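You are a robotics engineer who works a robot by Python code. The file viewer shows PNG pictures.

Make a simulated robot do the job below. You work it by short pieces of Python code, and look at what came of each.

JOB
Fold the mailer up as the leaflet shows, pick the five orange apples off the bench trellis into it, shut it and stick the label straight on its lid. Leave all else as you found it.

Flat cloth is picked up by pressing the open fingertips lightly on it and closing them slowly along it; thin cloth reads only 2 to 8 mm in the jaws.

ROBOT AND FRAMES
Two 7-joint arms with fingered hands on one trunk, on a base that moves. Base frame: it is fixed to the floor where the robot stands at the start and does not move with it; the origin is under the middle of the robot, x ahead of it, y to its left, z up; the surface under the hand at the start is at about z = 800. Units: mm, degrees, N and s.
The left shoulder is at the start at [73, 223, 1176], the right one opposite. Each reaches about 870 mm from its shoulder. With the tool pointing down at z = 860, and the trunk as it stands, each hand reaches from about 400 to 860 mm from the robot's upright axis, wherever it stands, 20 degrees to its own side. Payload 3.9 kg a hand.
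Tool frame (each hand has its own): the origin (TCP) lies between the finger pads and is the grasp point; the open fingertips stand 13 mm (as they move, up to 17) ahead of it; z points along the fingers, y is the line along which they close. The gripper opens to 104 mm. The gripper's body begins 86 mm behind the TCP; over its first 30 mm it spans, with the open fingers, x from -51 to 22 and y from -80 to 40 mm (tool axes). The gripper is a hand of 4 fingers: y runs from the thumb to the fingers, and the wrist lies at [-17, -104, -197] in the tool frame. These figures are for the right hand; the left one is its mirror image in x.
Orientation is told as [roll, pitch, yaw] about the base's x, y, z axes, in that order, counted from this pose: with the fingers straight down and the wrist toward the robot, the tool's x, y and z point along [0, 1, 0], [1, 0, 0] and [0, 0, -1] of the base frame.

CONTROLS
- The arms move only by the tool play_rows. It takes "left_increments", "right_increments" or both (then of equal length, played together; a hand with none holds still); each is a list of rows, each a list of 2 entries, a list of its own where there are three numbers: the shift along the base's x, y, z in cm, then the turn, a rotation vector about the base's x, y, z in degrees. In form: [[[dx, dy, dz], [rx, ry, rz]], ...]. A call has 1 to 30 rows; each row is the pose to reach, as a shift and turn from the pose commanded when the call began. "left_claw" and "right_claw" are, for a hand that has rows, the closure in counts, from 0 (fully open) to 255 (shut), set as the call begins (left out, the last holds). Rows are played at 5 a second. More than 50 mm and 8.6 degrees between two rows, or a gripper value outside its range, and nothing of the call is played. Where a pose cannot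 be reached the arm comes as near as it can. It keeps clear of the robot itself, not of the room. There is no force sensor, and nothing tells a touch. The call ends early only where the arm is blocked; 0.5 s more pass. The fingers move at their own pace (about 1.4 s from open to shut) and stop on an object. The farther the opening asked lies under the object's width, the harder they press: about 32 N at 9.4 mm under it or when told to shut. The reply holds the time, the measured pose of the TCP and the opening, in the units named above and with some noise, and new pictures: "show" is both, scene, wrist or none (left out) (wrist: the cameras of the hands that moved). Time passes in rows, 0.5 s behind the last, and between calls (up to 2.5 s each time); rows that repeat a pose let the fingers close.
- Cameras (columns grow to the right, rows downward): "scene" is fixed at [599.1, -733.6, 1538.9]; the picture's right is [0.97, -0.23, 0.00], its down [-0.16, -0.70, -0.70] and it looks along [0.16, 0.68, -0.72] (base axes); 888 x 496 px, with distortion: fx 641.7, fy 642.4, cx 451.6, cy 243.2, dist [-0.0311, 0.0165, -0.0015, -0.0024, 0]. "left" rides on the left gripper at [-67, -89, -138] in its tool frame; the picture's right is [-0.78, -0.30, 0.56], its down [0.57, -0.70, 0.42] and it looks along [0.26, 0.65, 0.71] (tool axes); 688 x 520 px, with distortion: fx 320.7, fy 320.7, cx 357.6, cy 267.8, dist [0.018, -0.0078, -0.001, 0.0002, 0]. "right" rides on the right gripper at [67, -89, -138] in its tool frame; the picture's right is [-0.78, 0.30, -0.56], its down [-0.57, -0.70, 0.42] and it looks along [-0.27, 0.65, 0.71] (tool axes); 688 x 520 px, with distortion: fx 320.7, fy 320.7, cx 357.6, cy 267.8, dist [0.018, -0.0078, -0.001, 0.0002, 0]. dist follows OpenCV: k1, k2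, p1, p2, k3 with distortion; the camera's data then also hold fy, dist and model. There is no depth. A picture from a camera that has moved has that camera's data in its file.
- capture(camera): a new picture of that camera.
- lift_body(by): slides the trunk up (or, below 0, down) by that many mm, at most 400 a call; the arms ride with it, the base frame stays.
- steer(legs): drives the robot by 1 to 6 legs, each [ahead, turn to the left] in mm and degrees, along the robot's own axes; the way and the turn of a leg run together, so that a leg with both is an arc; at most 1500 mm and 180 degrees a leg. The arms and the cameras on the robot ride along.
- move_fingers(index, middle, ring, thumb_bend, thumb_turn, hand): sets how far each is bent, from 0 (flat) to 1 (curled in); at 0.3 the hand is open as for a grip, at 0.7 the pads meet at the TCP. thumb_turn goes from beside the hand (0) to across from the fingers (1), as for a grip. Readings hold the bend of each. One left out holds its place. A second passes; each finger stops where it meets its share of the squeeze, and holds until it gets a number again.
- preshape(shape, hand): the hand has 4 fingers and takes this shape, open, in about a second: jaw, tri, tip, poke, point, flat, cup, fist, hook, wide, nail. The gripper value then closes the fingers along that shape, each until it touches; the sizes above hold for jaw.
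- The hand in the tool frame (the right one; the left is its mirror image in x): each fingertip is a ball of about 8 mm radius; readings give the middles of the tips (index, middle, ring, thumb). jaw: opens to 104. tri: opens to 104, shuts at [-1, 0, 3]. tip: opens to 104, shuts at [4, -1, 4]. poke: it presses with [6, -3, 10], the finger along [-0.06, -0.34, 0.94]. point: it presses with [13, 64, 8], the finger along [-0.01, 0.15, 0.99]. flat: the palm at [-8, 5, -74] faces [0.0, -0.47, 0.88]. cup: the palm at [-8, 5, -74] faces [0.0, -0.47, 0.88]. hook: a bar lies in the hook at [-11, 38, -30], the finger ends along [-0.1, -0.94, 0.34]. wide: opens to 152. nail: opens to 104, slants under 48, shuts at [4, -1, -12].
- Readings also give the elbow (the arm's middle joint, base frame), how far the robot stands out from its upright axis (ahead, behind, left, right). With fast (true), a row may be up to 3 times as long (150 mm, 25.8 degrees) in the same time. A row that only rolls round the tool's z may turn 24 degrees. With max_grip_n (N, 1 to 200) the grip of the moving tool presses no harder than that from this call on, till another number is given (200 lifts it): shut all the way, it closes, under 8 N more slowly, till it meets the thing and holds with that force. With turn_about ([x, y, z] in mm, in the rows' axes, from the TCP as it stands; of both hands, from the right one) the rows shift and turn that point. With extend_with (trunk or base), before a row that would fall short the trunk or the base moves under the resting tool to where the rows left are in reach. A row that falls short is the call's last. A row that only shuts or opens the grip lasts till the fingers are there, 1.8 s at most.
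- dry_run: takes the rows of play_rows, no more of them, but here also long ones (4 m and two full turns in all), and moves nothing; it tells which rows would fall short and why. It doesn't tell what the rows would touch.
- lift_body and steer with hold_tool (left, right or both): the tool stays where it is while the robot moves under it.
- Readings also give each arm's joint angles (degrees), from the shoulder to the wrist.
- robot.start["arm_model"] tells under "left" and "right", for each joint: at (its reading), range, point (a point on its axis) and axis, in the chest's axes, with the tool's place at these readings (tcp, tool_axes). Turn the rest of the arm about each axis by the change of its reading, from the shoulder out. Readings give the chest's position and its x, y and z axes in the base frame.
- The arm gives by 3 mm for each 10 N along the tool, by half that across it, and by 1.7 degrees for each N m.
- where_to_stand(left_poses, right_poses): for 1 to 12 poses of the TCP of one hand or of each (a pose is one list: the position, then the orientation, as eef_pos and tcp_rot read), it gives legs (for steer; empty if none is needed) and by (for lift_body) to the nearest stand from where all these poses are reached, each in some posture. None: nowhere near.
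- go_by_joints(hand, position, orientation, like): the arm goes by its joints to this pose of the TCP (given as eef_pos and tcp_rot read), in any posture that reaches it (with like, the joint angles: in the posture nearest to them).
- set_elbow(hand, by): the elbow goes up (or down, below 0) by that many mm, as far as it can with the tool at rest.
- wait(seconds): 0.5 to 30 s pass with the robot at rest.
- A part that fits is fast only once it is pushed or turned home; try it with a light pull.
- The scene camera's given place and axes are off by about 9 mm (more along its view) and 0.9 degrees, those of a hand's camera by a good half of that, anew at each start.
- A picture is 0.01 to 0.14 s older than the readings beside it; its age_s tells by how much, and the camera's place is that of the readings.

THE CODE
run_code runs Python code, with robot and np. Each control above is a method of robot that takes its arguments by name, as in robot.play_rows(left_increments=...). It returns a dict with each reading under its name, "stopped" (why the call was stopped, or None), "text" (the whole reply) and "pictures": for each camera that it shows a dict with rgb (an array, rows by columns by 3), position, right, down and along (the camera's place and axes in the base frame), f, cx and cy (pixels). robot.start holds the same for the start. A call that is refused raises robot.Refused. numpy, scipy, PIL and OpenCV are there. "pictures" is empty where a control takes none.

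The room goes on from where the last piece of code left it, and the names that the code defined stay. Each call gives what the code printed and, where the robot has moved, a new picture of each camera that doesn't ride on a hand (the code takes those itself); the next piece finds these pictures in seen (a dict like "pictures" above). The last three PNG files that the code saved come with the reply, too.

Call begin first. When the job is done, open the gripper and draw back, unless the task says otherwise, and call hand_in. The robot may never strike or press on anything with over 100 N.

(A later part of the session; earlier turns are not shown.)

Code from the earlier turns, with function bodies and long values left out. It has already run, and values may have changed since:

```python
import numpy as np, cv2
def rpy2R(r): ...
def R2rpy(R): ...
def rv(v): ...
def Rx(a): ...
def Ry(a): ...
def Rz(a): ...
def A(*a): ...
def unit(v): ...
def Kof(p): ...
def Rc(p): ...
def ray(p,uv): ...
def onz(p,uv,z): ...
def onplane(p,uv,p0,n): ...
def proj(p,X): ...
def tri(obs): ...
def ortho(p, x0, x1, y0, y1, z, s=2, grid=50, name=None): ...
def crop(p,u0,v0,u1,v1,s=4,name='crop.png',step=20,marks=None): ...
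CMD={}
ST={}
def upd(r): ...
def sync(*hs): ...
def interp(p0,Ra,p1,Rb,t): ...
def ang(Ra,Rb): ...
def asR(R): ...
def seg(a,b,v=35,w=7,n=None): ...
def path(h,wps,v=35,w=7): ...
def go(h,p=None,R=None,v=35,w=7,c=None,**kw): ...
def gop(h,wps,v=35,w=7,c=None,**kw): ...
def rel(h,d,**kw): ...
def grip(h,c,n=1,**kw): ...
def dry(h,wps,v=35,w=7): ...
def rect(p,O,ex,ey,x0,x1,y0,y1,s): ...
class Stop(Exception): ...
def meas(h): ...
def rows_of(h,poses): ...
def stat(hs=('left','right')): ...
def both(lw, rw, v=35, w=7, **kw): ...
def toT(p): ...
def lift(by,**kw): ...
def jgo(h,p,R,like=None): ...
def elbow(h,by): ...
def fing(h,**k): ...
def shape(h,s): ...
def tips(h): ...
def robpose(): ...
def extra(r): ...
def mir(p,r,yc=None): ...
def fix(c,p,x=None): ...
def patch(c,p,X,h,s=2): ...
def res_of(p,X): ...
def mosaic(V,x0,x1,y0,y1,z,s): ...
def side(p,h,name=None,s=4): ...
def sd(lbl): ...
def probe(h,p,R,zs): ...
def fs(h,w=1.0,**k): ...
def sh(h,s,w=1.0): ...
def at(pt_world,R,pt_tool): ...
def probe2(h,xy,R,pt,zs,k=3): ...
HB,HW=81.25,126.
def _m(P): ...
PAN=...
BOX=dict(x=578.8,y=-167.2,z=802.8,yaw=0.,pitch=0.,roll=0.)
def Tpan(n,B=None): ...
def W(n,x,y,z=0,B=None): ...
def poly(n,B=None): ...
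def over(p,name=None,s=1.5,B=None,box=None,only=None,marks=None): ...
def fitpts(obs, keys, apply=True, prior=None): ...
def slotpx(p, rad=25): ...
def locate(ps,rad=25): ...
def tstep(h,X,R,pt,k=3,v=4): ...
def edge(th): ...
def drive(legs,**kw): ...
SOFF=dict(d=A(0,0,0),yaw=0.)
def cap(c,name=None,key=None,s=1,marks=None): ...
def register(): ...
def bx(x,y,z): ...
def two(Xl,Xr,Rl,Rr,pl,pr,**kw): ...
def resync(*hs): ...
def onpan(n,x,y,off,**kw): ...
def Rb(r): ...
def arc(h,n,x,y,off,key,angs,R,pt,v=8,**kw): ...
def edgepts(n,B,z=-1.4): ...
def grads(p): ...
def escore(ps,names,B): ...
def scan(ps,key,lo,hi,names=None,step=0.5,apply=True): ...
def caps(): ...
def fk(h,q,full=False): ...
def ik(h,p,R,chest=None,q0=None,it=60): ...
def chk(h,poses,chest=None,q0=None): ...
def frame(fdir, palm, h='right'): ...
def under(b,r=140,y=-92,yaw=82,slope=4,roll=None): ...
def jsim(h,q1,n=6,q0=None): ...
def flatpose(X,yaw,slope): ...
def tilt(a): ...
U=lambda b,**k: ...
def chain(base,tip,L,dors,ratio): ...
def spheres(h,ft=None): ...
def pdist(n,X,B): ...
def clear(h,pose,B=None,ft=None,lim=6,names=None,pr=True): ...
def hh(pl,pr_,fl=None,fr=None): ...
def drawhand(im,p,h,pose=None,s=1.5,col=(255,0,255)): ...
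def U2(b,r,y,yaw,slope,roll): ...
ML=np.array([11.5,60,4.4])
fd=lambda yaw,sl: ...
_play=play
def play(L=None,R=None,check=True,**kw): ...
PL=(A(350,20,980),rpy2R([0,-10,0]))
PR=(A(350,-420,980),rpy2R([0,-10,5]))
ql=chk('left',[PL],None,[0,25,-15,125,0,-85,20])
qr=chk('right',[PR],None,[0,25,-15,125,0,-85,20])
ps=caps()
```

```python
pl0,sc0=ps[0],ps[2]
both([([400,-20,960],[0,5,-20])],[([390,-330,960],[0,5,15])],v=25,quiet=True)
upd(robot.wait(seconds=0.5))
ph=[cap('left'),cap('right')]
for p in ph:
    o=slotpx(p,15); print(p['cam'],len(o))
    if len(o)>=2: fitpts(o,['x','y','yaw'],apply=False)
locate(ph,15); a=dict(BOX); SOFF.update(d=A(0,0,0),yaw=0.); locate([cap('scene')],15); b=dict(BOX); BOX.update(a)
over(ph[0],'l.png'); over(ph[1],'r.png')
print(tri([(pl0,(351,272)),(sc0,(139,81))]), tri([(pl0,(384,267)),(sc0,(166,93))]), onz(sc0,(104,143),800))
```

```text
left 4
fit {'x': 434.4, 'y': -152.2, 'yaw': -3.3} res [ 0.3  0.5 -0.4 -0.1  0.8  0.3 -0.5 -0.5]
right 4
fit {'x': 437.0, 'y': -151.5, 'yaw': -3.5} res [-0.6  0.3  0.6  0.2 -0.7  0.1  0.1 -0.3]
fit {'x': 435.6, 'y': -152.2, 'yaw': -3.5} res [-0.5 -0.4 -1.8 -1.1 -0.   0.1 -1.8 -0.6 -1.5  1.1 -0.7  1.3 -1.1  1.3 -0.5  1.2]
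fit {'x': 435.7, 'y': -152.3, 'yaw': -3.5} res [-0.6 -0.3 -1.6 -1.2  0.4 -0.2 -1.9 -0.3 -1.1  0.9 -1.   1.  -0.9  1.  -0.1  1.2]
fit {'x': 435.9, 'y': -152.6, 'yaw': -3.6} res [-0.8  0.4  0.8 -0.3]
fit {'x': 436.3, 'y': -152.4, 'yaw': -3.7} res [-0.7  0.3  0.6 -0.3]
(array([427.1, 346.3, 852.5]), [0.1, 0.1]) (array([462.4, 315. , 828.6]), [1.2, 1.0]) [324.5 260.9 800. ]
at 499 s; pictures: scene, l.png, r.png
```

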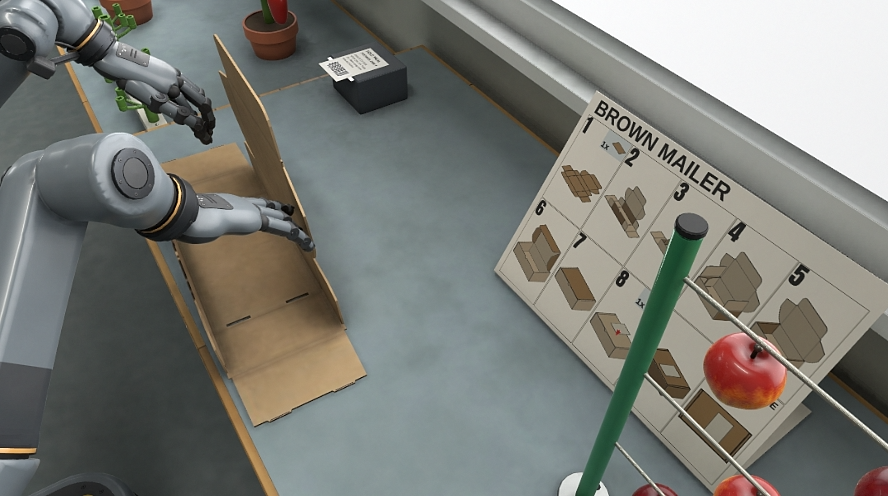

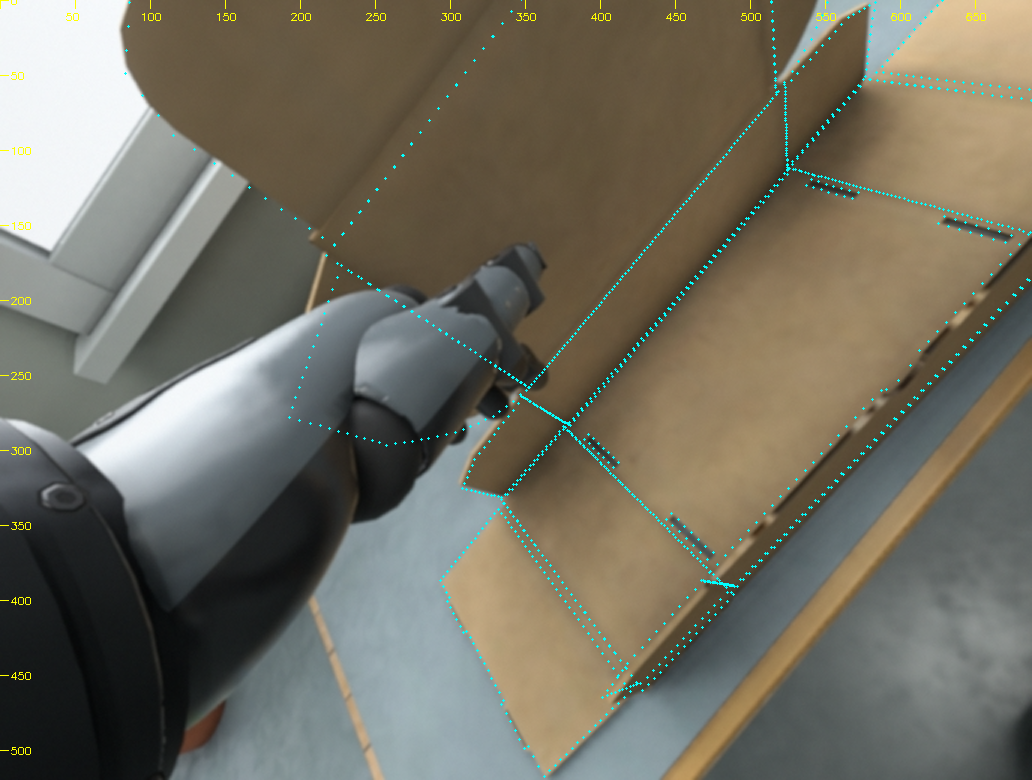

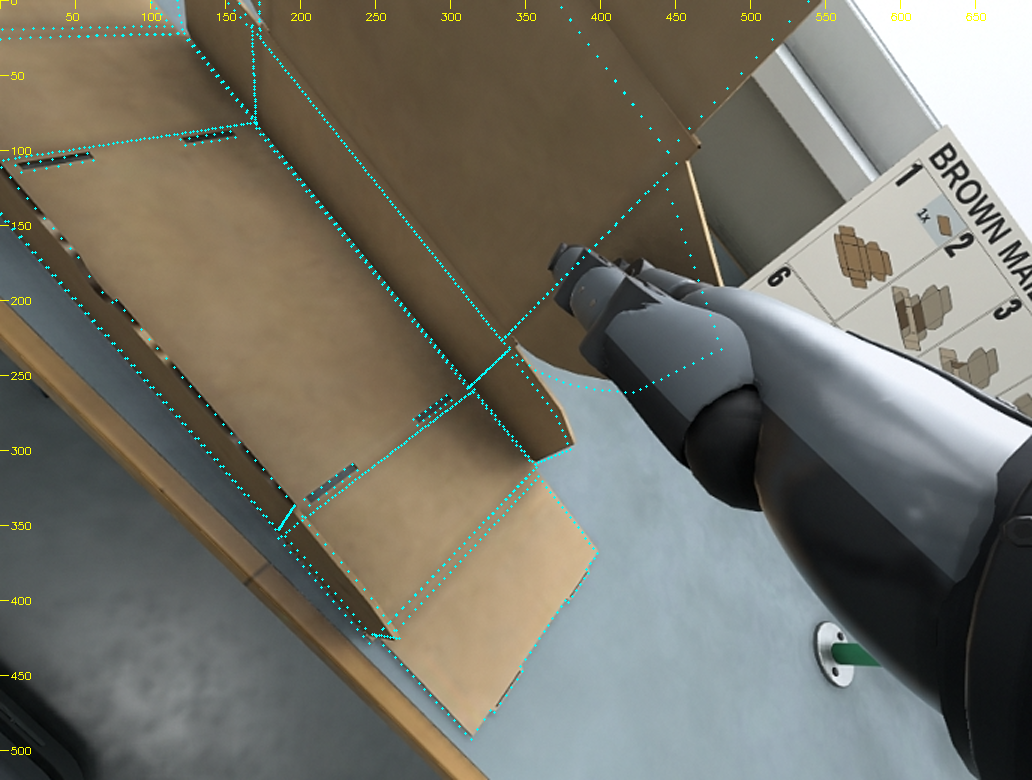

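```python
_play2=play
def play(L=None,R=None,ok=(),mg=2,**kw):
    P={h:list(v) for h,v in (('left',L),('right',R)) if v is not None}; bad=[]
    if ok!='all':
        for h,v in P.items():
            names=[n for n in PAN if n not in ok]
            for i in np.unique(np.linspace(0,len(v)-1,min(len(v),12)).round().astype(int)):
                s=clear(h,v[i],lim=mg,names=names,pr=False)
                s=' '.join(t for t in s.split() if not(t.startswith('table') and ('table' in ok or 'base' in ok)))
                if s: bad.append(f'{h}[{i}/{len(v)}] {s}')
    n=max(len(v) for v in P.values())
    for i in np.unique(np.linspace(0,n-1,min(n,8)).round().astype(int)):
        g=lambda h: P[h][min(i,len(P[h])-1)] if h in P else CMD[h]
        s=hh(g('left'),g('right'))
        if float(s.split('=')[1])<3: bad.append(f'[{i}] '+s)
    if bad: print('CLEAR:',bad[:6]); raise Stop()
    return _play2(L=L,R=R,**kw)
rel('right',[-45,0,0],ok='all',quiet=True)
ps=caps(); locate(ps,10); scan(ps,'B',85,105,['lid','tuck','wL','wR','eBL','eBR']); scan(ps,'F',80,95,['F','eFL','eFR'])
Rh=Rb([0,5,-10]); H=bx(0,35,810.3)
gop('left',[at(H+[-15,0,110],Rh,ML),at(H+[0,0,15],Rh,ML)],v=20,quiet=True)
go('left',*at(H+[0,0,-6],Rh,ML),v=5,ok=['base'])
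sh('right','flat',0.5); MF=np.array(ST['right_fingertips'][1])
Rf=Rb([0,-22,5])
def lidpt(b,r=215,y=-80,off=9.5): return onpan('lid',HB+r,y,off,B=b,lid=0)
go('right',*at(lidpt(104),Rf,MF),v=15)
```

```text
fit {'x': 436.2, 'y': -151.6, 'yaw': -3.4} res [-0.4 -0.4 -1.3 -0.6  0.4 -0.9 -0.2 -1.3 -0.8  0.5 -0.6  0.6 -0.7 -0.1 -1.2  0.3 -0.8  0.2 -0.  -0.6  0.7 -0.8]
fit {'x': 436.4, 'y': -151.6, 'yaw': -3.5} res [-0.4 -0.1 -1.3 -1.   0.6 -1.2 -0.4 -1.1 -0.7  0.4 -1.   0.4 -0.7 -0.2 -1.   0.5 -0.6  0.1  0.1 -0.4  0.8 -0.7]
scan B 94.5 peak/median 1.7
scan F 86.0 peak/median 1.6
  L p=[ 379.2 -115.2  819.3] rpy=[  0.2   3.7 -13.4] err=[ 1.1 -1.2  5.4] aerr=1.3 gap=42.4 j=[6, 15, -34, 109, 1, -76, 27] elb=[0, 88, 943] t=504.1
flat [0.01, 0.0, 0.0, 0.7, 0.0] [[15.9, 94.9, -23.7], [-10.5, 106.3, -18.4], [-38.8, 97.8, -24.7], [40.8, 55.7, -46.7]]
  R p=[ 360.2 -225.4  950.8] rpy=[ -0.1 -22.    1.8] err=[ 0.4 -0.7 -0.3] aerr=0.2 gap=95.8 j=[14, 27, -55, 126, -25, -80, 62] elb=[24, -520, 965] t=508.3
at 508 s; pictures: scene
```

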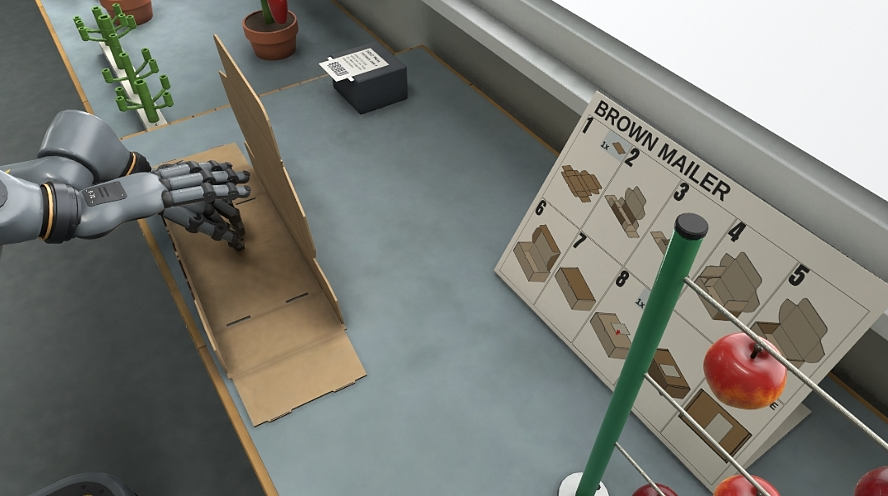

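```python
TOP=['lid','tuck','wL','wR','B']
def pushback(b):
    gop('right',[at(lidpt(x),Rf,MF) for x in np.linspace(97,b,6)],v=10,ok=TOP,quiet=True)
    ps=caps(); BOX['lid']=0; scan(ps,'B',b-3,b+15,['eBL','eBR']); scan(ps,'lid',-20,5,['lid','tuck','wL','wR'])
    gop('right',[at(lidpt(x),Rf,MF) for x in np.linspace(b,103,6)],v=12,ok=TOP,quiet=True); upd(robot.wait(seconds=2))
    ps=caps(); BOX['lid']=0; scan(ps,'B',78,100,['eBL','eBR']); scan(ps,'lid',-15,8,['lid','tuck','wL','wR']); return ps
ps=pushback(74); over(ps[2],'s.png');
```

```text
scan B 76.0 peak/median 1.7
scan lid -3.0 peak/median 3.8
scan B 84.0 peak/median 1.5
scan lid -4.5 peak/median 2.9
at 516 s; pictures: scene, s.png
```

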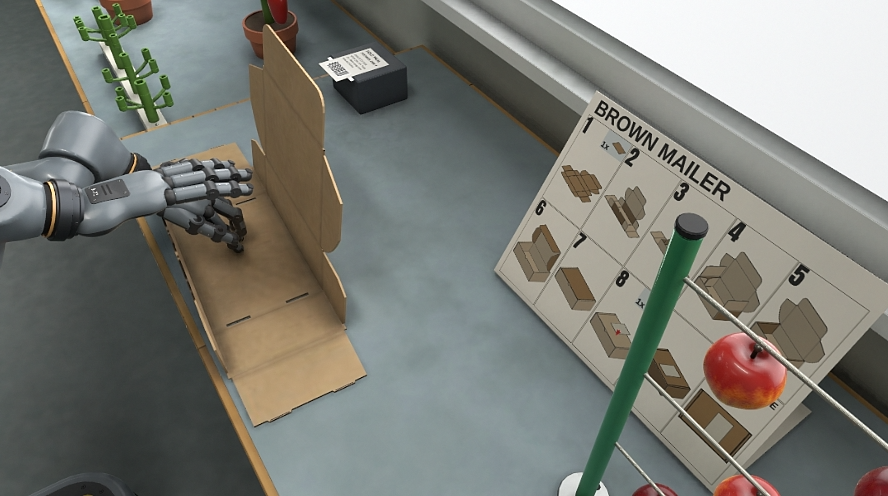

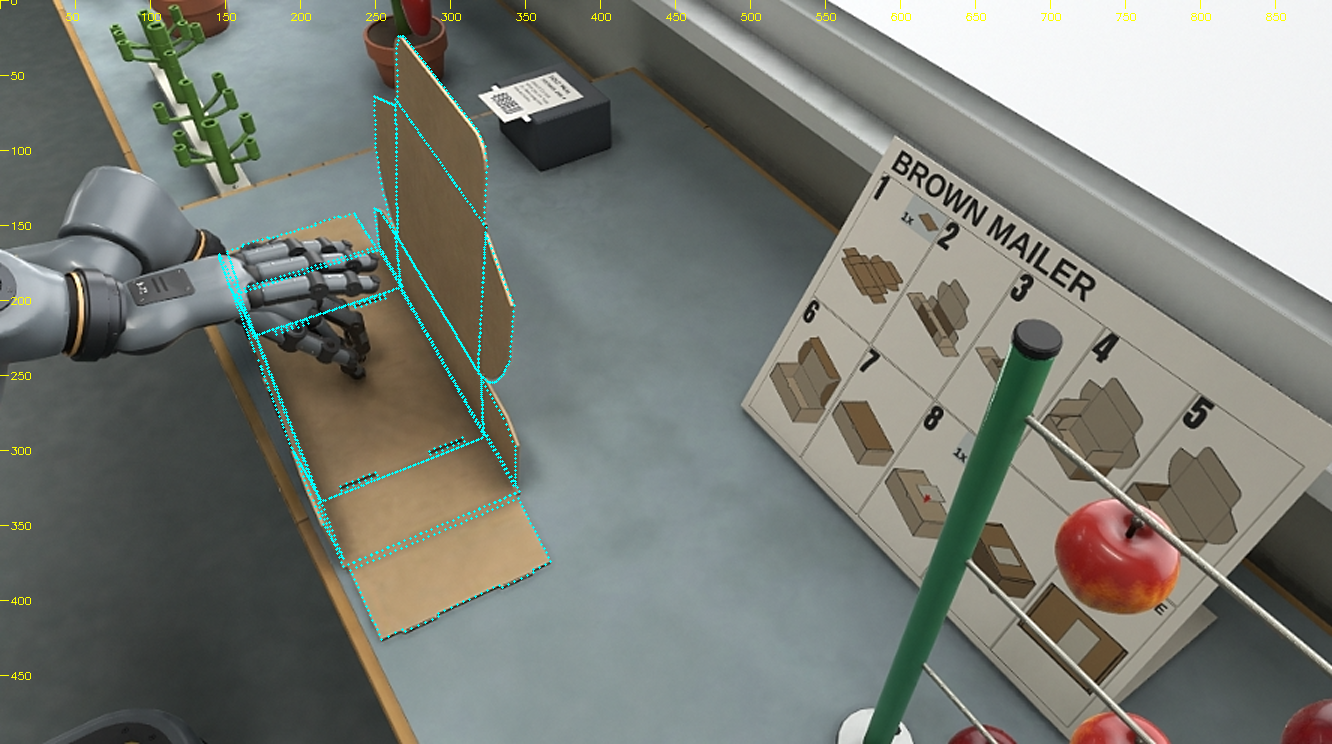

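```python
BOX.update(B=83,lid=-3,wR=0)
go('right',*at(bx(-20,-200,990),Rb([0,-10,15]),MF),v=20,quiet=True)
sh('right','point',1.5); PT=np.array(ST['right_fingertips'][0])
def earpose(n,phi,rpy,pt,rad=64,ht=50,off=-9.3,**kw):
    sg=1 if n[2]=='L' else -1; sx=1 if n[1]=='B' else -1
    r=list(rpy) if sg<0 else [-rpy[0],rpy[1],-rpy[2]]
    return at(onpan(n,sx*(HB+ht),sg*(122.2+rad),off,**{n:phi},**kw),Rb(r),pt)
def review(h,items,lim=10,chest=None):
    q=None
    for pose,st in items:
        s=clear(h,pose,{**BOX,**st},lim=lim,pr=False); q,e,a,el,wr=ik(h,*pose,chest,q); o='left' if h=='right' else 'right'
        print(st,s,'|',hh(*((CMD[o],pose) if h=='right' else (pose,CMD[o]))),'| q',np.round(q).astype(int),f'e={e:.0f}' if e>1 else '')
rB=lambda phi:[0,8-phi*0.05,15+phi*0.12]
review('right',[(earpose('eBR',p_,rB(p_),PT,B=88),{'eBR':max(p_,0),'B':88}) for p_ in (-10,0,20,45,70,90,110,122)])
rF=lambda phi:[0,0,35+phi*0.3]
review('right',[(earpose('eFR',p_,rF(p_),PT,F=88),{'eFR':max(p_,0),'F':88,'eBR':88}) for p_ in (-10,0,20,45,70,90,110,122)])
```

```text
point [0.3, 1.0, 1.0, 1.0, 0.88] [[13.0, 61.8, -0.2], [-11.1, -7.0, -55.7], [-29.9, -9.9, -62.4], [17.8, 29.9, -26.2]]
{'eBR': 0, 'B': 88} eBR:th3=4 wR:idx1=5 | L.cam-R.cam=151 | q [ 22  19 -20  96  18 -81  17] 
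{'eBR': 0, 'B': 88} eBR:idx2=-1 | L.cam-R.cam=148 | q [ 22  28 -27 100  25 -78  24] 
{'eBR': 20, 'B': 88} eBR:idx2=-1 | L.cam-R.cam=140 | q [ 21  37 -32 106  29 -74  28] 
{'eBR': 45, 'B': 88} eBR:idx2=-1 | L.cam-R.cam=127 | q [ 20  43 -37 112  31 -71  32] 
{'eBR': 70, 'B': 88} eBR:idx2=-0 | L.cam-R.cam=111 | q [ 20  46 -41 116  30 -68  35] 
{'eBR': 90, 'B': 88} eBR:idx3=0 | L.th2-R.th2=95 | q [ 22  47 -45 117  29 -66  36] 
{'eBR': 110, 'B': 88} eBR:idx3=0 | L.th2-R.th2=75 | q [ 25  46 -48 115  29 -64  37] 
{'eBR': 122, 'B': 88} eBR:idx3=0 | L.th2-R.th2=64 | q [ 27  46 -50 114  30 -62  37] 
{'eFR': 0, 'F': 88, 'eBR': 88}  | L.th2-R.idx3=161 | q [-19  19 -18 136  17 -75  -6] 
{'eFR': 0, 'F': 88, 'eBR': 88} eFR:idx2=-0 | L.th2-R.idx3=160 | q [-15  24 -17 134  24 -74  -6] 
{'eFR': 20, 'F': 88, 'eBR': 88} eFR:idx3=0 | L.th2-R.idx3=152 | q [ -8  32 -16 129  34 -71  -8] 
{'eFR': 45, 'F': 88, 'eBR': 88} eFR:idx3=0 | L.th2-R.idx3=137 | q [  1  40 -20 123  45 -68 -11] 
{'eFR': 70, 'F': 88, 'eBR': 88} eFR:idx3=0 | L.th2-R.idx3=115 | q [ 10  44 -25 117  54 -65 -15] 
{'eFR': 90, 'F': 88, 'eBR': 88} eFR:idx3=0 | L.th2-R.idx3=94 | q [ 17  46 -31 113  60 -63 -18] 
{'eFR': 110, 'F': 88, 'eBR': 88} eFR:idx3=0 | L.th2-R.idx3=72 | q [ 23  47 -36 109  65 -62 -22] 
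{'eFR': 122, 'F': 88, 'eBR': 88} eFR:idx3=0 | L.th2-R.idx3=58 | q [ 27  48 -39 108  69 -61 -25]
at 521 s; pictures: scene
```

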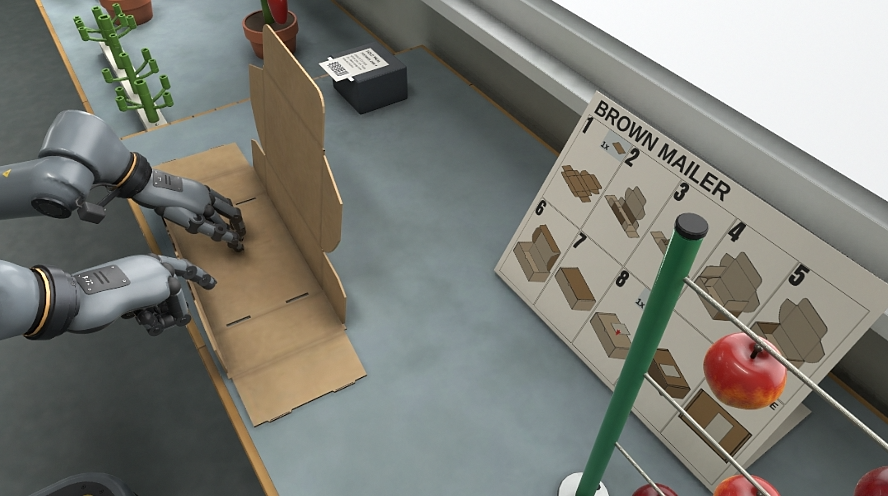

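```python
s0=earpose('eBR',-8,rB(0),PT,B=83); out=Rz(BOX['yaw'])@A(0,-55,0)
gop('right',[(s0[0]+out+[-30,0,70],s0[1]),(s0[0]+out,s0[1]),s0],v=18,mg=0,ok=[],quiet=True)
BACK=['eBR','eBL','wR','wL']
gop('right',[earpose('eBR',p_,rB(p_),PT,B=b) for p_,b in ((0,84),(10,87),(20,89),(30,89),(40,89),(50,89))],v=6,ok=BACK,quiet=True)
BOX.update(eBR=50,B=89); ps=caps(); scan(ps,'B',78,104,['lid','tuck','wL','eBL']); scan(ps,'eBR',20,65); over(ps[2],'a.png')
gop('right',[earpose('eBR',p_,rB(p_),PT,B=89) for p_ in np.arange(60,123,10.3)],v=6,ok=BACK)
BOX.update(eBR=120); ps=caps(); scan(ps,'B',78,104,['lid','tuck','wL','eBL']); scan(ps,'eBR',100,135)
gop('right',[earpose('eBR',p_,rB(p_),PT,B=89) for p_ in (105,90,75,60)],v=10,ok=BACK,quiet=True)
rel('right',[-10,-25,50],ok=BACK,quiet=True)
ps=caps(); scan(ps,'B',78,104,['lid','tuck','wL','eBL']); scan(ps,'eBR',60,110); over(ps[2],'s.png'); over(ps[1],'r.png');
```

```text
scan B 103.5 peak/median 2.7
scan eBR 22.5 peak/median 2.6
  R p=[ 403.  -291.1  855.4] rpy=[ 0.7  1.2 25.9] err=[-0.5 -2.8  0.9] aerr=1.0 gap=96.1 j=[9, 12, -24, 111, 14, -77, 6] elb=[8, -459, 948] t=531.5
scan B 90.5 peak/median 1.8
scan eBR 101.5 peak/median 1.6
scan B 101.5 peak/median 2.5
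scan eBR 73.5 peak/median 1.5
at 534 s; pictures: scene, a.png, s.png, r.png
```

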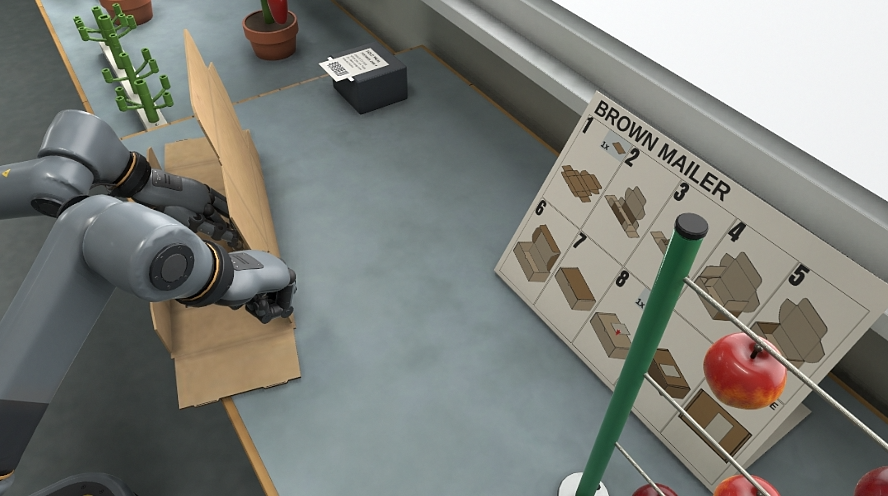

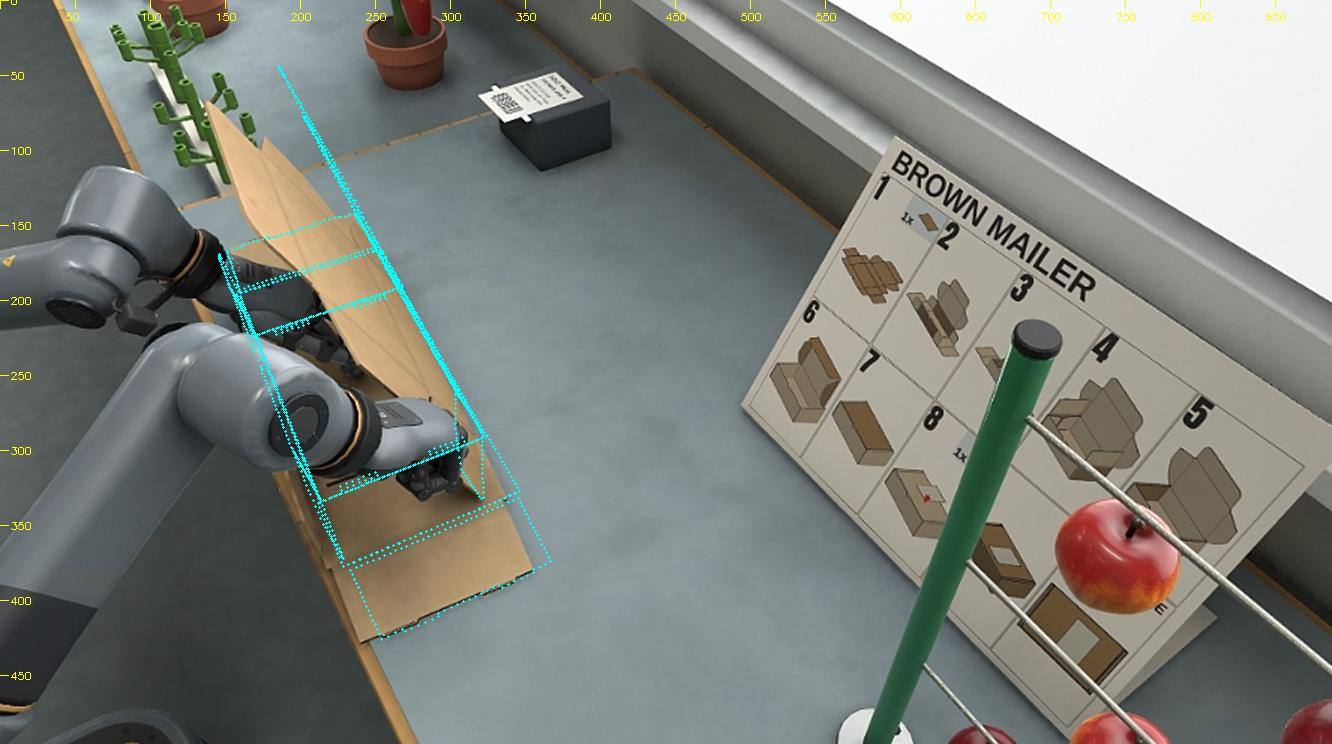

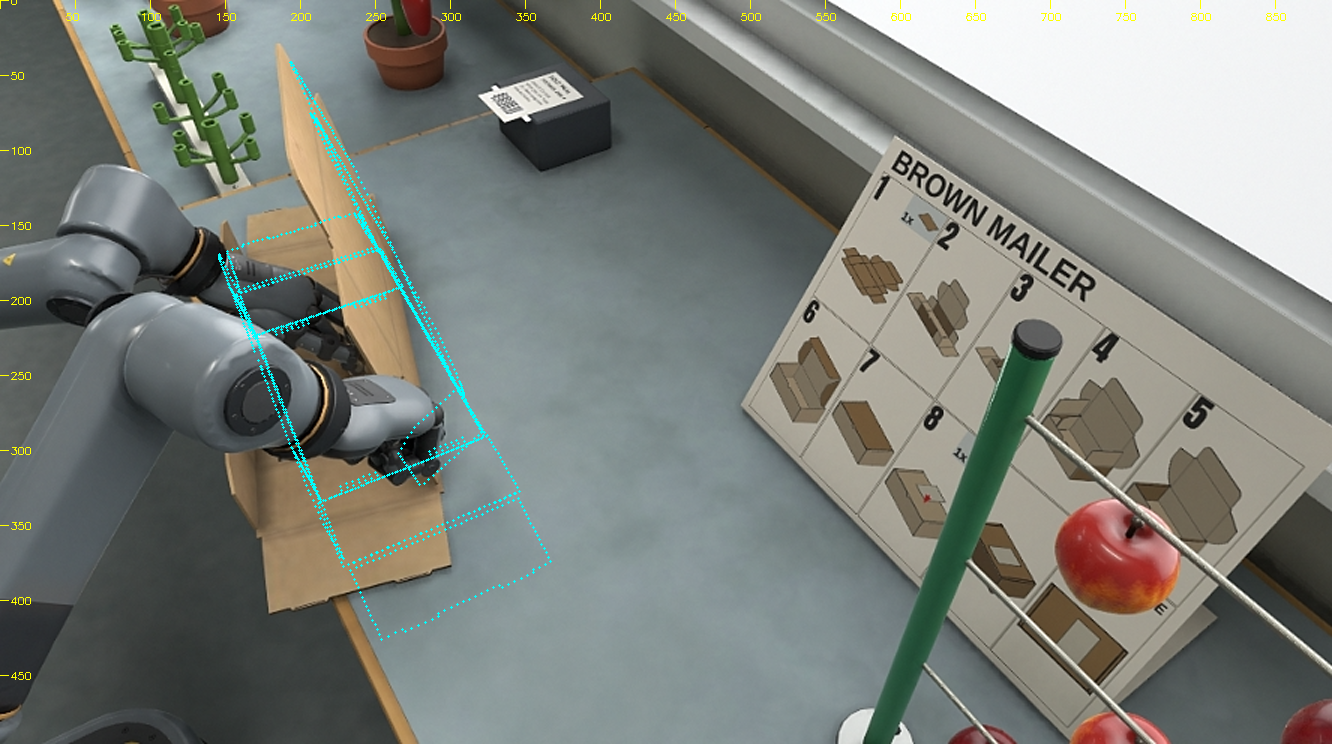

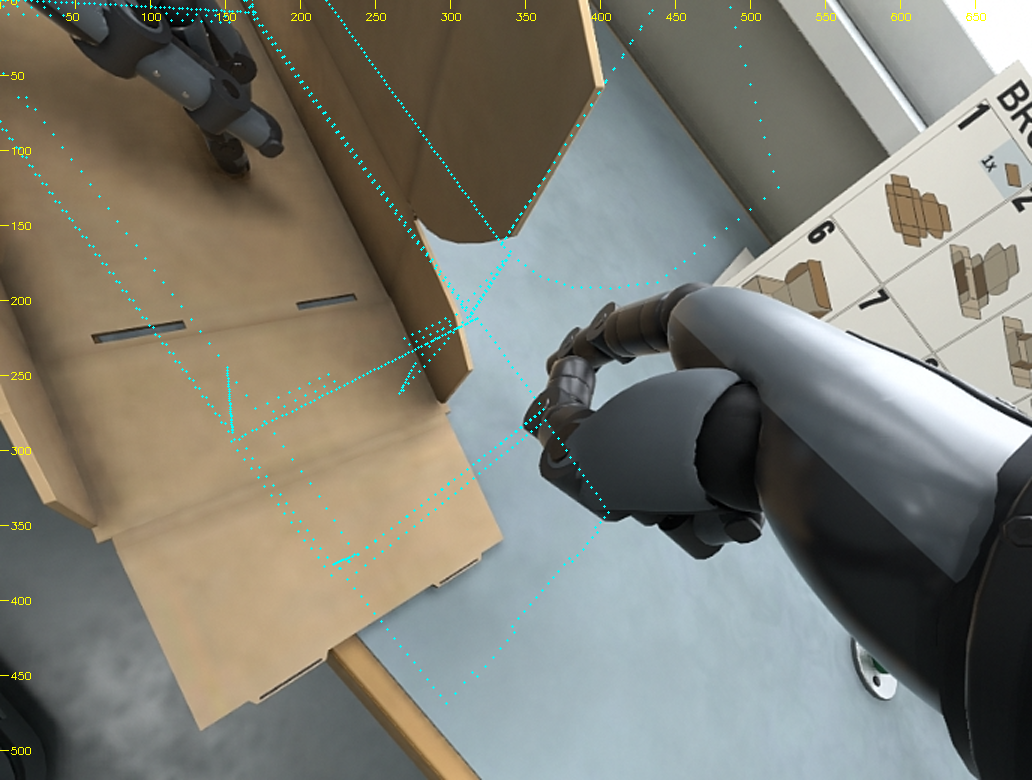

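```python
BOX.update(eBR=5,B=96,lid=-2)
pr=ps[1]
fitpts([(pr,'base',(43.5,-119.4),(218,201)),(pr,'base',(-43,-119.4),(93,221)),(pr,'IR',(-76,-287.2),(134,486)),(pr,'IR',(76,-287.2),(335,359))],['x','y','yaw'])
go('right',*at(bx(0,-290,930),Rb([0,0,35]),PT),ok='all',quiet=True)
ps=caps(); locate(ps,10); scan(ps,'B',85,110,['lid','tuck','wL','wR','eBL']); scan(ps,'eBR',-10,30); scan(ps,'F',70,95,['F','eFL','eFR']); over(ps[2],'s.png'); over(ps[1],'r.png'); print(tips('left')); stat()
```

```text
fit {'x': 418.5, 'y': -103.1, 'yaw': -14.3} res [-0.  -0.9  0.4 -0.5 -0.   1.   0.1 -0.3]
fit {'x': 420.3, 'y': -102.8, 'yaw': -14.2} res [-0.4 -0.1 -0.5 -0.4  0.4 -1.4  0.2 -0.4 -3.3  0.1  1.3 -0.8]
fit {'x': 420.3, 'y': -103.0, 'yaw': -14.2} res [-0.  -0.2 -0.8 -0.7  0.4 -1.2  0.1 -0.4 -3.4  0.   1.2 -0.9]
scan B 101.5 peak/median 1.8
scan eBR 3.0 peak/median 3.7
scan F 87.5 peak/median 3.6
[[ 435.7 -138.4  812.5]
 [ 445.7 -117.5  812.2]
 [ 445.9  -93.   815.8]
 [ 428.6 -167.3  862.4]]
  L p=[ 380.7 -113.8  818.9] rpy=[  0.1   3.4 -13.1] err=[2.6 0.3 5. ] aerr=1.6 gap=42.4 j=[6, 15, -34, 109, 1, -76, 27] elb=[-1, 89, 945] t=535.6
  R p=[ 292.6 -417.1  929.8] rpy=[-0.2 -0.2 20.6] err=[-1.1  1.  -0. ] aerr=0.3 gap=96.1 j=[-11, 20, -7, 142, 22, -88, 0] elb=[-100, -503, 951] t=535.6
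at 536 s; pictures: scene, s.png, r.png
```

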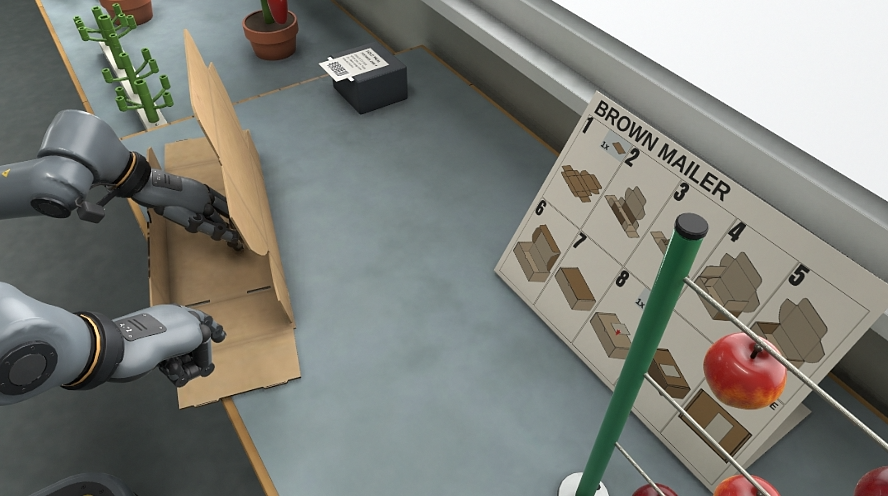

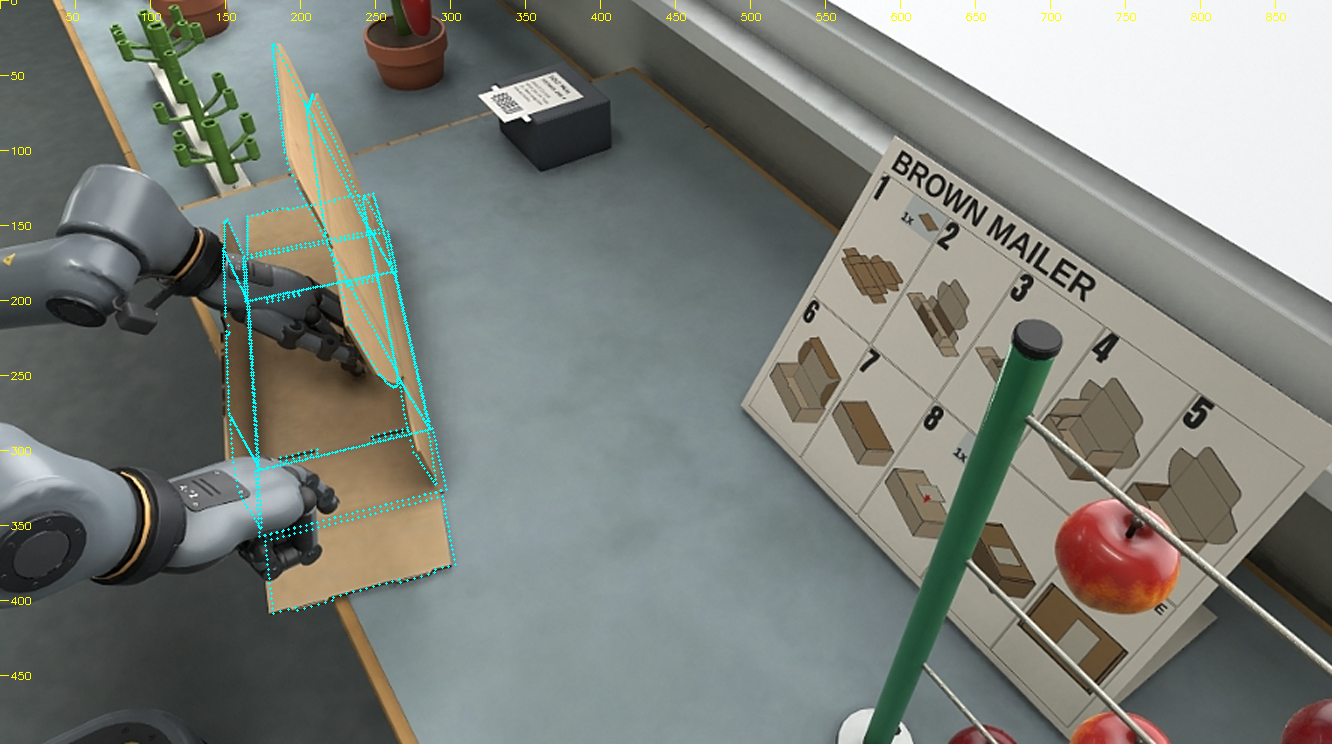

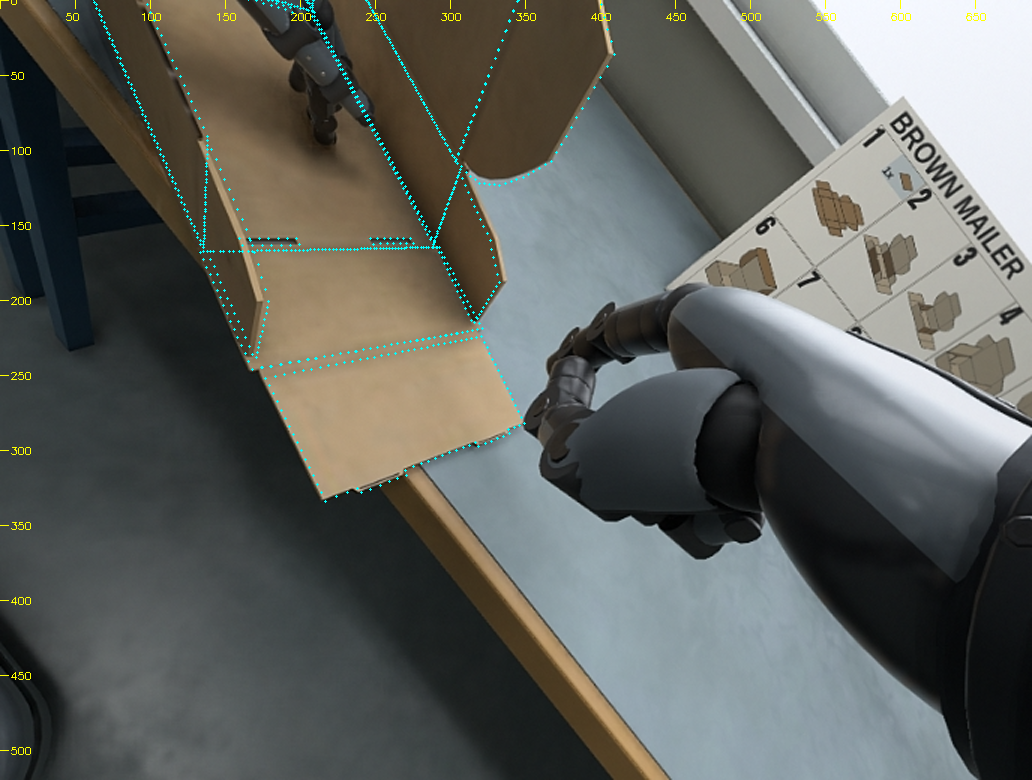

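```python
BOX.update(B=100,lid=0,eBR=3)
rel('left',[-3,0,14],v=5,ok='all',quiet=True); rel('left',[-15,0,100],v=15,ok='all',quiet=True)
rel('left',[-25,0,0],ok='all',quiet=True)
sh('left','jaw',1.5); fs('left',index=.62,middle=.62,ring=.62,w=0.7); resync('left')
ftL=np.array(ST['left_fingertips']); ML=ftL[1]
Rh=Rb([0,-2,0])
for x in (44,48,52): print(x); clear('left',at(bx(x,-15,810.3),Rh,ML),{**BOX,'B':87},None,15)
fs('right',index=0.1); PT=np.array(ST['right_fingertips'][0])
rB=lambda phi:[0,5,102-phi*0.12]
review('right',[(earpose('eBR',p_,rB(p_),PT,ht=20,B=88),{'eBR':max(p_,0),'B':88}) for p_ in (-10,0,20,45,70,90,110,122)])
```

```text
jaw [0.3, 0.3, 0.3, 0.35, 0.97] [[-11.5, 59.5, 2.9], [11.2, 60.5, 4.2], [35.0, 58.9, -0.3], [-1.0, -60.0, 0.8]]
{'index': 0.62, 'middle': 0.62, 'ring': 0.62} [0.6, 0.62, 0.62, 0.35, 0.97] [[-8.5, 18.7, 5.3], [10.0, 18.0, 4.3], [31.1, 18.7, 1.0], [-1.0, -60.0, 0.8]]
resync left [ 0.5 -0.4  0.4]
44
    base:idx3=-1 table:idx3=2 B:mid1=3
48
    B:mid1=-1 base:idx3=-1 table:idx3=2 lid:mid1=12
52
    B:mid1=-5 base:idx3=-1 table:idx3=2 lid:mid1=8
{'index': 0.1} [0.1, 1.0, 1.0, 1.0, 0.88] [[15.1, 84.8, -13.0], [-11.1, -7.0, -55.7], [-29.9, -9.9, -62.4], [18.1, 30.2, -26.4]]
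{'eBR': 0, 'B': 88}  | L.idx2-R.idx3=224 | q [ 44  34 -35  65  81 -78 -71] 
{'eBR': 0, 'B': 88} eBR:idx3=0 | L.idx2-R.idx3=219 | q [ 43  40 -41  71  86 -73 -67] 
{'eBR': 20, 'B': 88} eBR:idx3=0 | L.idx2-R.idx3=205 | q [ 40  46 -44  82  87 -69 -59] 
{'eBR': 45, 'B': 88} eBR:idx3=0 | L.idx2-R.idx2=183 | q [ 37  50 -46  92  85 -64 -51] 
{'eBR': 70, 'B': 88} eBR:idx3=0 | L.idx3-R.idx2=159 | q [ 36  51 -49  98  81 -60 -42] 
{'eBR': 90, 'B': 88} eBR:idx3=0 | L.idx2-R.idx1=140 | q [ 36  50 -51 100  77 -58 -35] 
{'eBR': 110, 'B': 88} eBR:idx3=0 wR:palm=9 | L.idx2-R.idx1=125 | q [ 38  48 -53 100  74 -57 -29] 
{'eBR': 122, 'B': 88} eBR:idx3=0 wR:palm=3 | L.idx2-R.idx1=118 | q [ 39  47 -55  99  72 -56 -26]
at 546 s; pictures: scene
```

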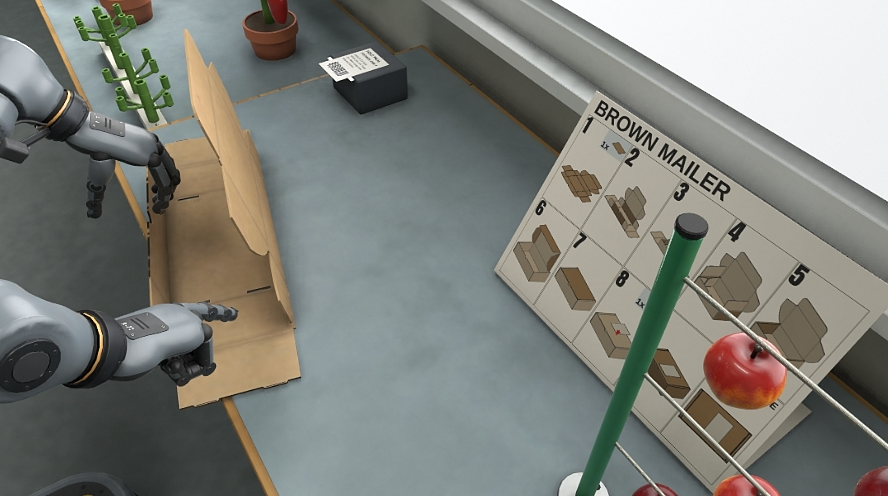

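```python
gop('left',[at(bx(-5,-15,925),Rh,ML),at(bx(15,-15,860),Rh,ML),at(bx(22,-15,818),Rh,ML)],v=15,quiet=True)
go('left',*at(bx(22,-15,808.5),Rh,ML),v=4,ok=['base'],quiet=True)
go('left',*at(bx(47,-15,808.5),Rh,ML),v=4,ok=['base','B','lid'],quiet=True)
go('left',*at(bx(47,-15,803.5),Rh,ML),v=4,ok=['base','B','lid']); print(tips('left'))
BOX['B']=88
go('right',*at(bx(40,-300,900),Rb([0,0,75]),PT),v=25,quiet=True)
ps=caps(); locate(ps,15); scan(ps,'B',78,104,['lid','tuck','wL','wR','eBL','eBR']); over(ps[2],'s.png'); over(ps[1],'r.png');
```

```text
L p=[ 442.9 -135.8  814.3] rpy=[ -0.2  -3.  -14. ] err=[ 0.7 -1.4  7.1] aerr=1.0 gap=61.4 j=[14, 12, -34, 97, 0, -65, 28] elb=[36, 75, 950] t=552.9
[[ 455.6 -147.2  812.1]
 [ 461.8 -129.6  812.5]
 [ 468.6 -110.1  814.2]
 [ 384.  -121.   809.7]]
fit {'x': 419.6, 'y': -101.8, 'yaw': -14.5} res [-1.4  0.2  1.  -1.8 -0.  -1.7  0.6 -1.2 -0.4 -0.7  0.4 -0.9]
fit {'x': 419.6, 'y': -101.8, 'yaw': -14.5} res [-1.   0.2  0.7 -1.7  0.  -1.5  0.2 -1.3 -0.4 -0.8  0.4 -0.7]
scan B 83.5 peak/median 2.8
at 555 s; pictures: scene, s.png, r.png
```

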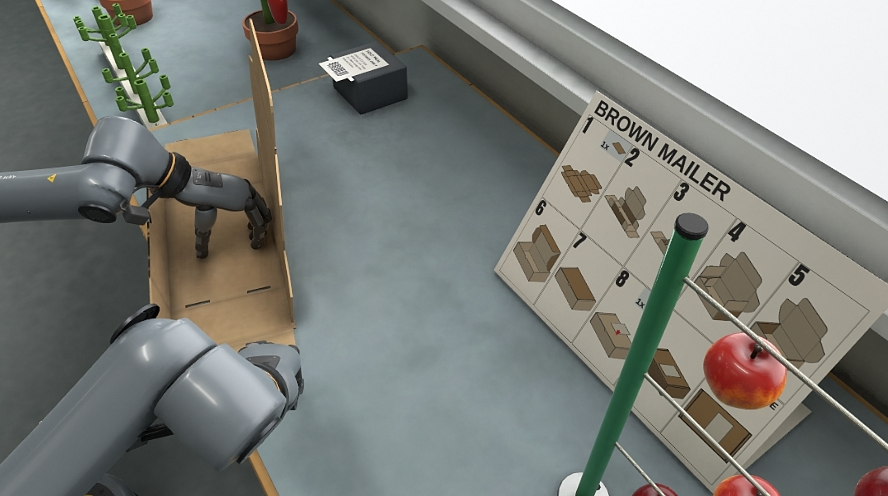

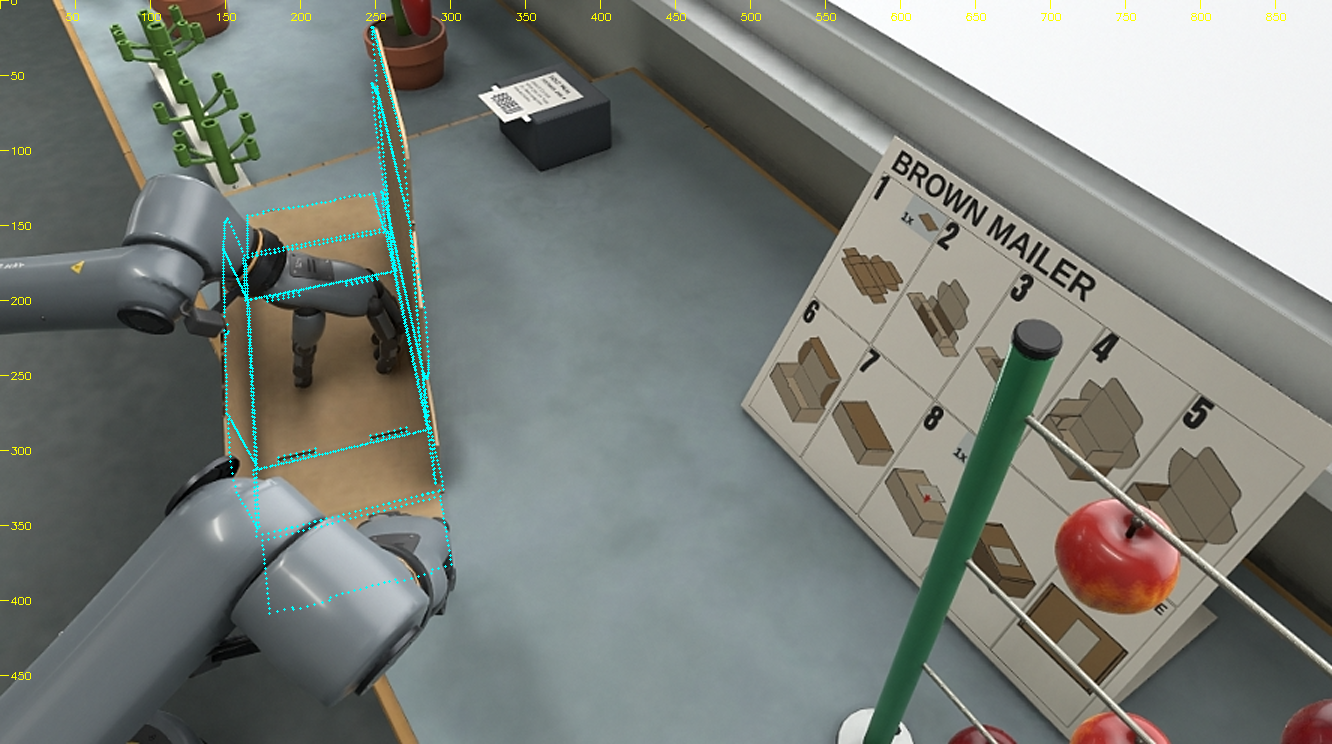

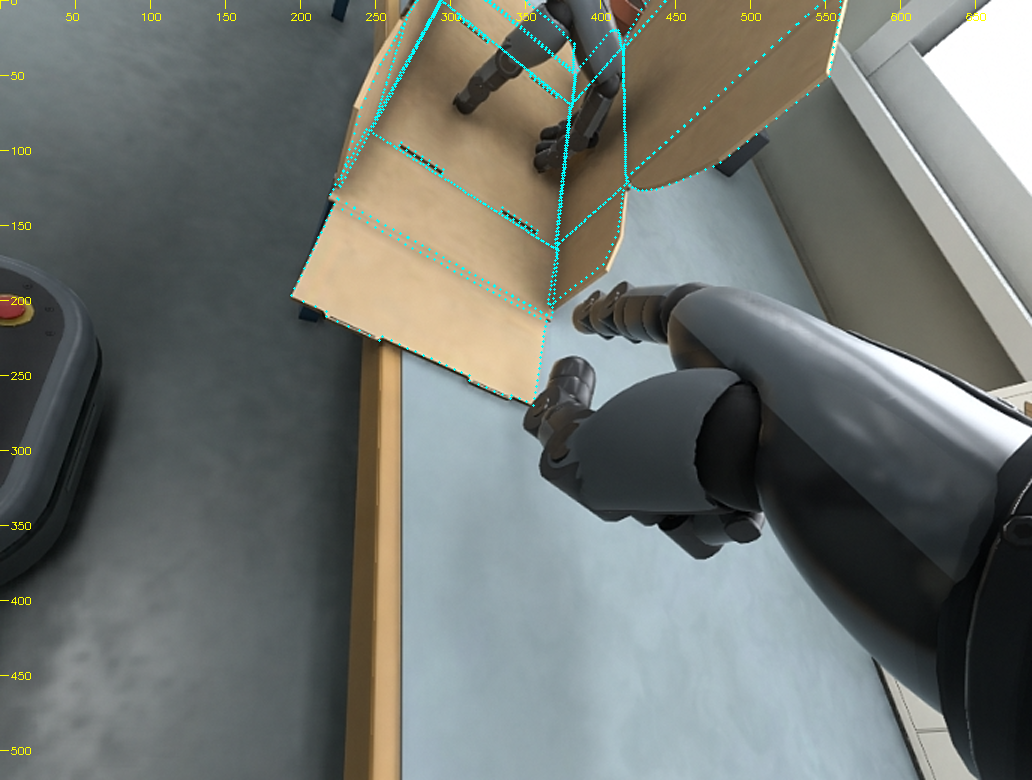

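```python
def relocate(ps,tol=5,rad=12):
    old=dict(BOX); o=sum([slotpx(p,rad) for p in ps],[])
    if len(o)>=2:
        fitpts(o,['x','y','yaw']); d=np.hypot(BOX['x']-old['x'],BOX['y']-old['y'])+abs(BOX['yaw']-old['yaw'])*2
        if d>tol: print('box moved',d); raise Stop()
    else: print('slots',len(o))
def foldear(h,n,rf,pt,stages=((0,35),(35,75),(75,122)),ht=20,rad=64,**kw):
    par='B' if n[1]=='B' else 'F'; okk=[n,'w'+n[2]]
    for a,b in stages:
        gop(h,[earpose(n,p_,rf(p_),pt,ht=ht,rad=rad,**kw) for p_ in np.linspace(a,b,6)],v=6,ok=okk,quiet=True)
        BOX[n]=b; ps=caps(); relocate(ps); scan(ps,n,b-30,b+10); print('   err',meas(h)[0]-CMD[h][0])
    over(ps[0 if h=='left' else 1],'a.png')
    gop(h,[earpose(n,p_,rf(p_),pt,ht=ht,rad=rad,**kw) for p_ in np.linspace(b,55,6)],v=10,ok=okk,quiet=True)
    upd(robot.wait(seconds=1)); ps=caps(); scan(ps,n,60,112); over(ps[0 if h=='left' else 1],'r.png'); over(ps[2],'s.png')
s0=earpose('eBR',-8,rB(0),PT,ht=20); out=Rz(BOX['yaw'])@A(0,-50,0)
gop('right',[(s0[0]+out+[0,0,30],s0[1]),(s0[0]+out,s0[1]),s0],v=18,quiet=True)
foldear('right','eBR',rB,PT)
```

```text
fit {'x': 419.6, 'y': -101.5, 'yaw': -14.7} res [-1.3  0.2  0.6 -0.9  0.9 -0.9]
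scan eBR 39.0 peak/median 2.7
   err [-0.2  1.2 -1.2]
fit {'x': 419.8, 'y': -101.1, 'yaw': -14.8} res [-1.9 -0.1  0.4 -0.6  0.   0.4 -0.2 -0.4]
scan eBR 84.5 peak/median 3.2
   err [-0.8  0.8  0.8]
fit {'x': 419.6, 'y': -101.4, 'yaw': -14.6} res [-1.3  0.4  0.3 -1.2 -0.2  0.9 -0.4 -0.6 -0.  -0.9]
scan eBR 131.0 peak/median 1.9
   err [1.  0.  0.7]
scan eBR 96.5 peak/median 1.3
at 571 s; pictures: scene, a.png, r.png, s.png
```

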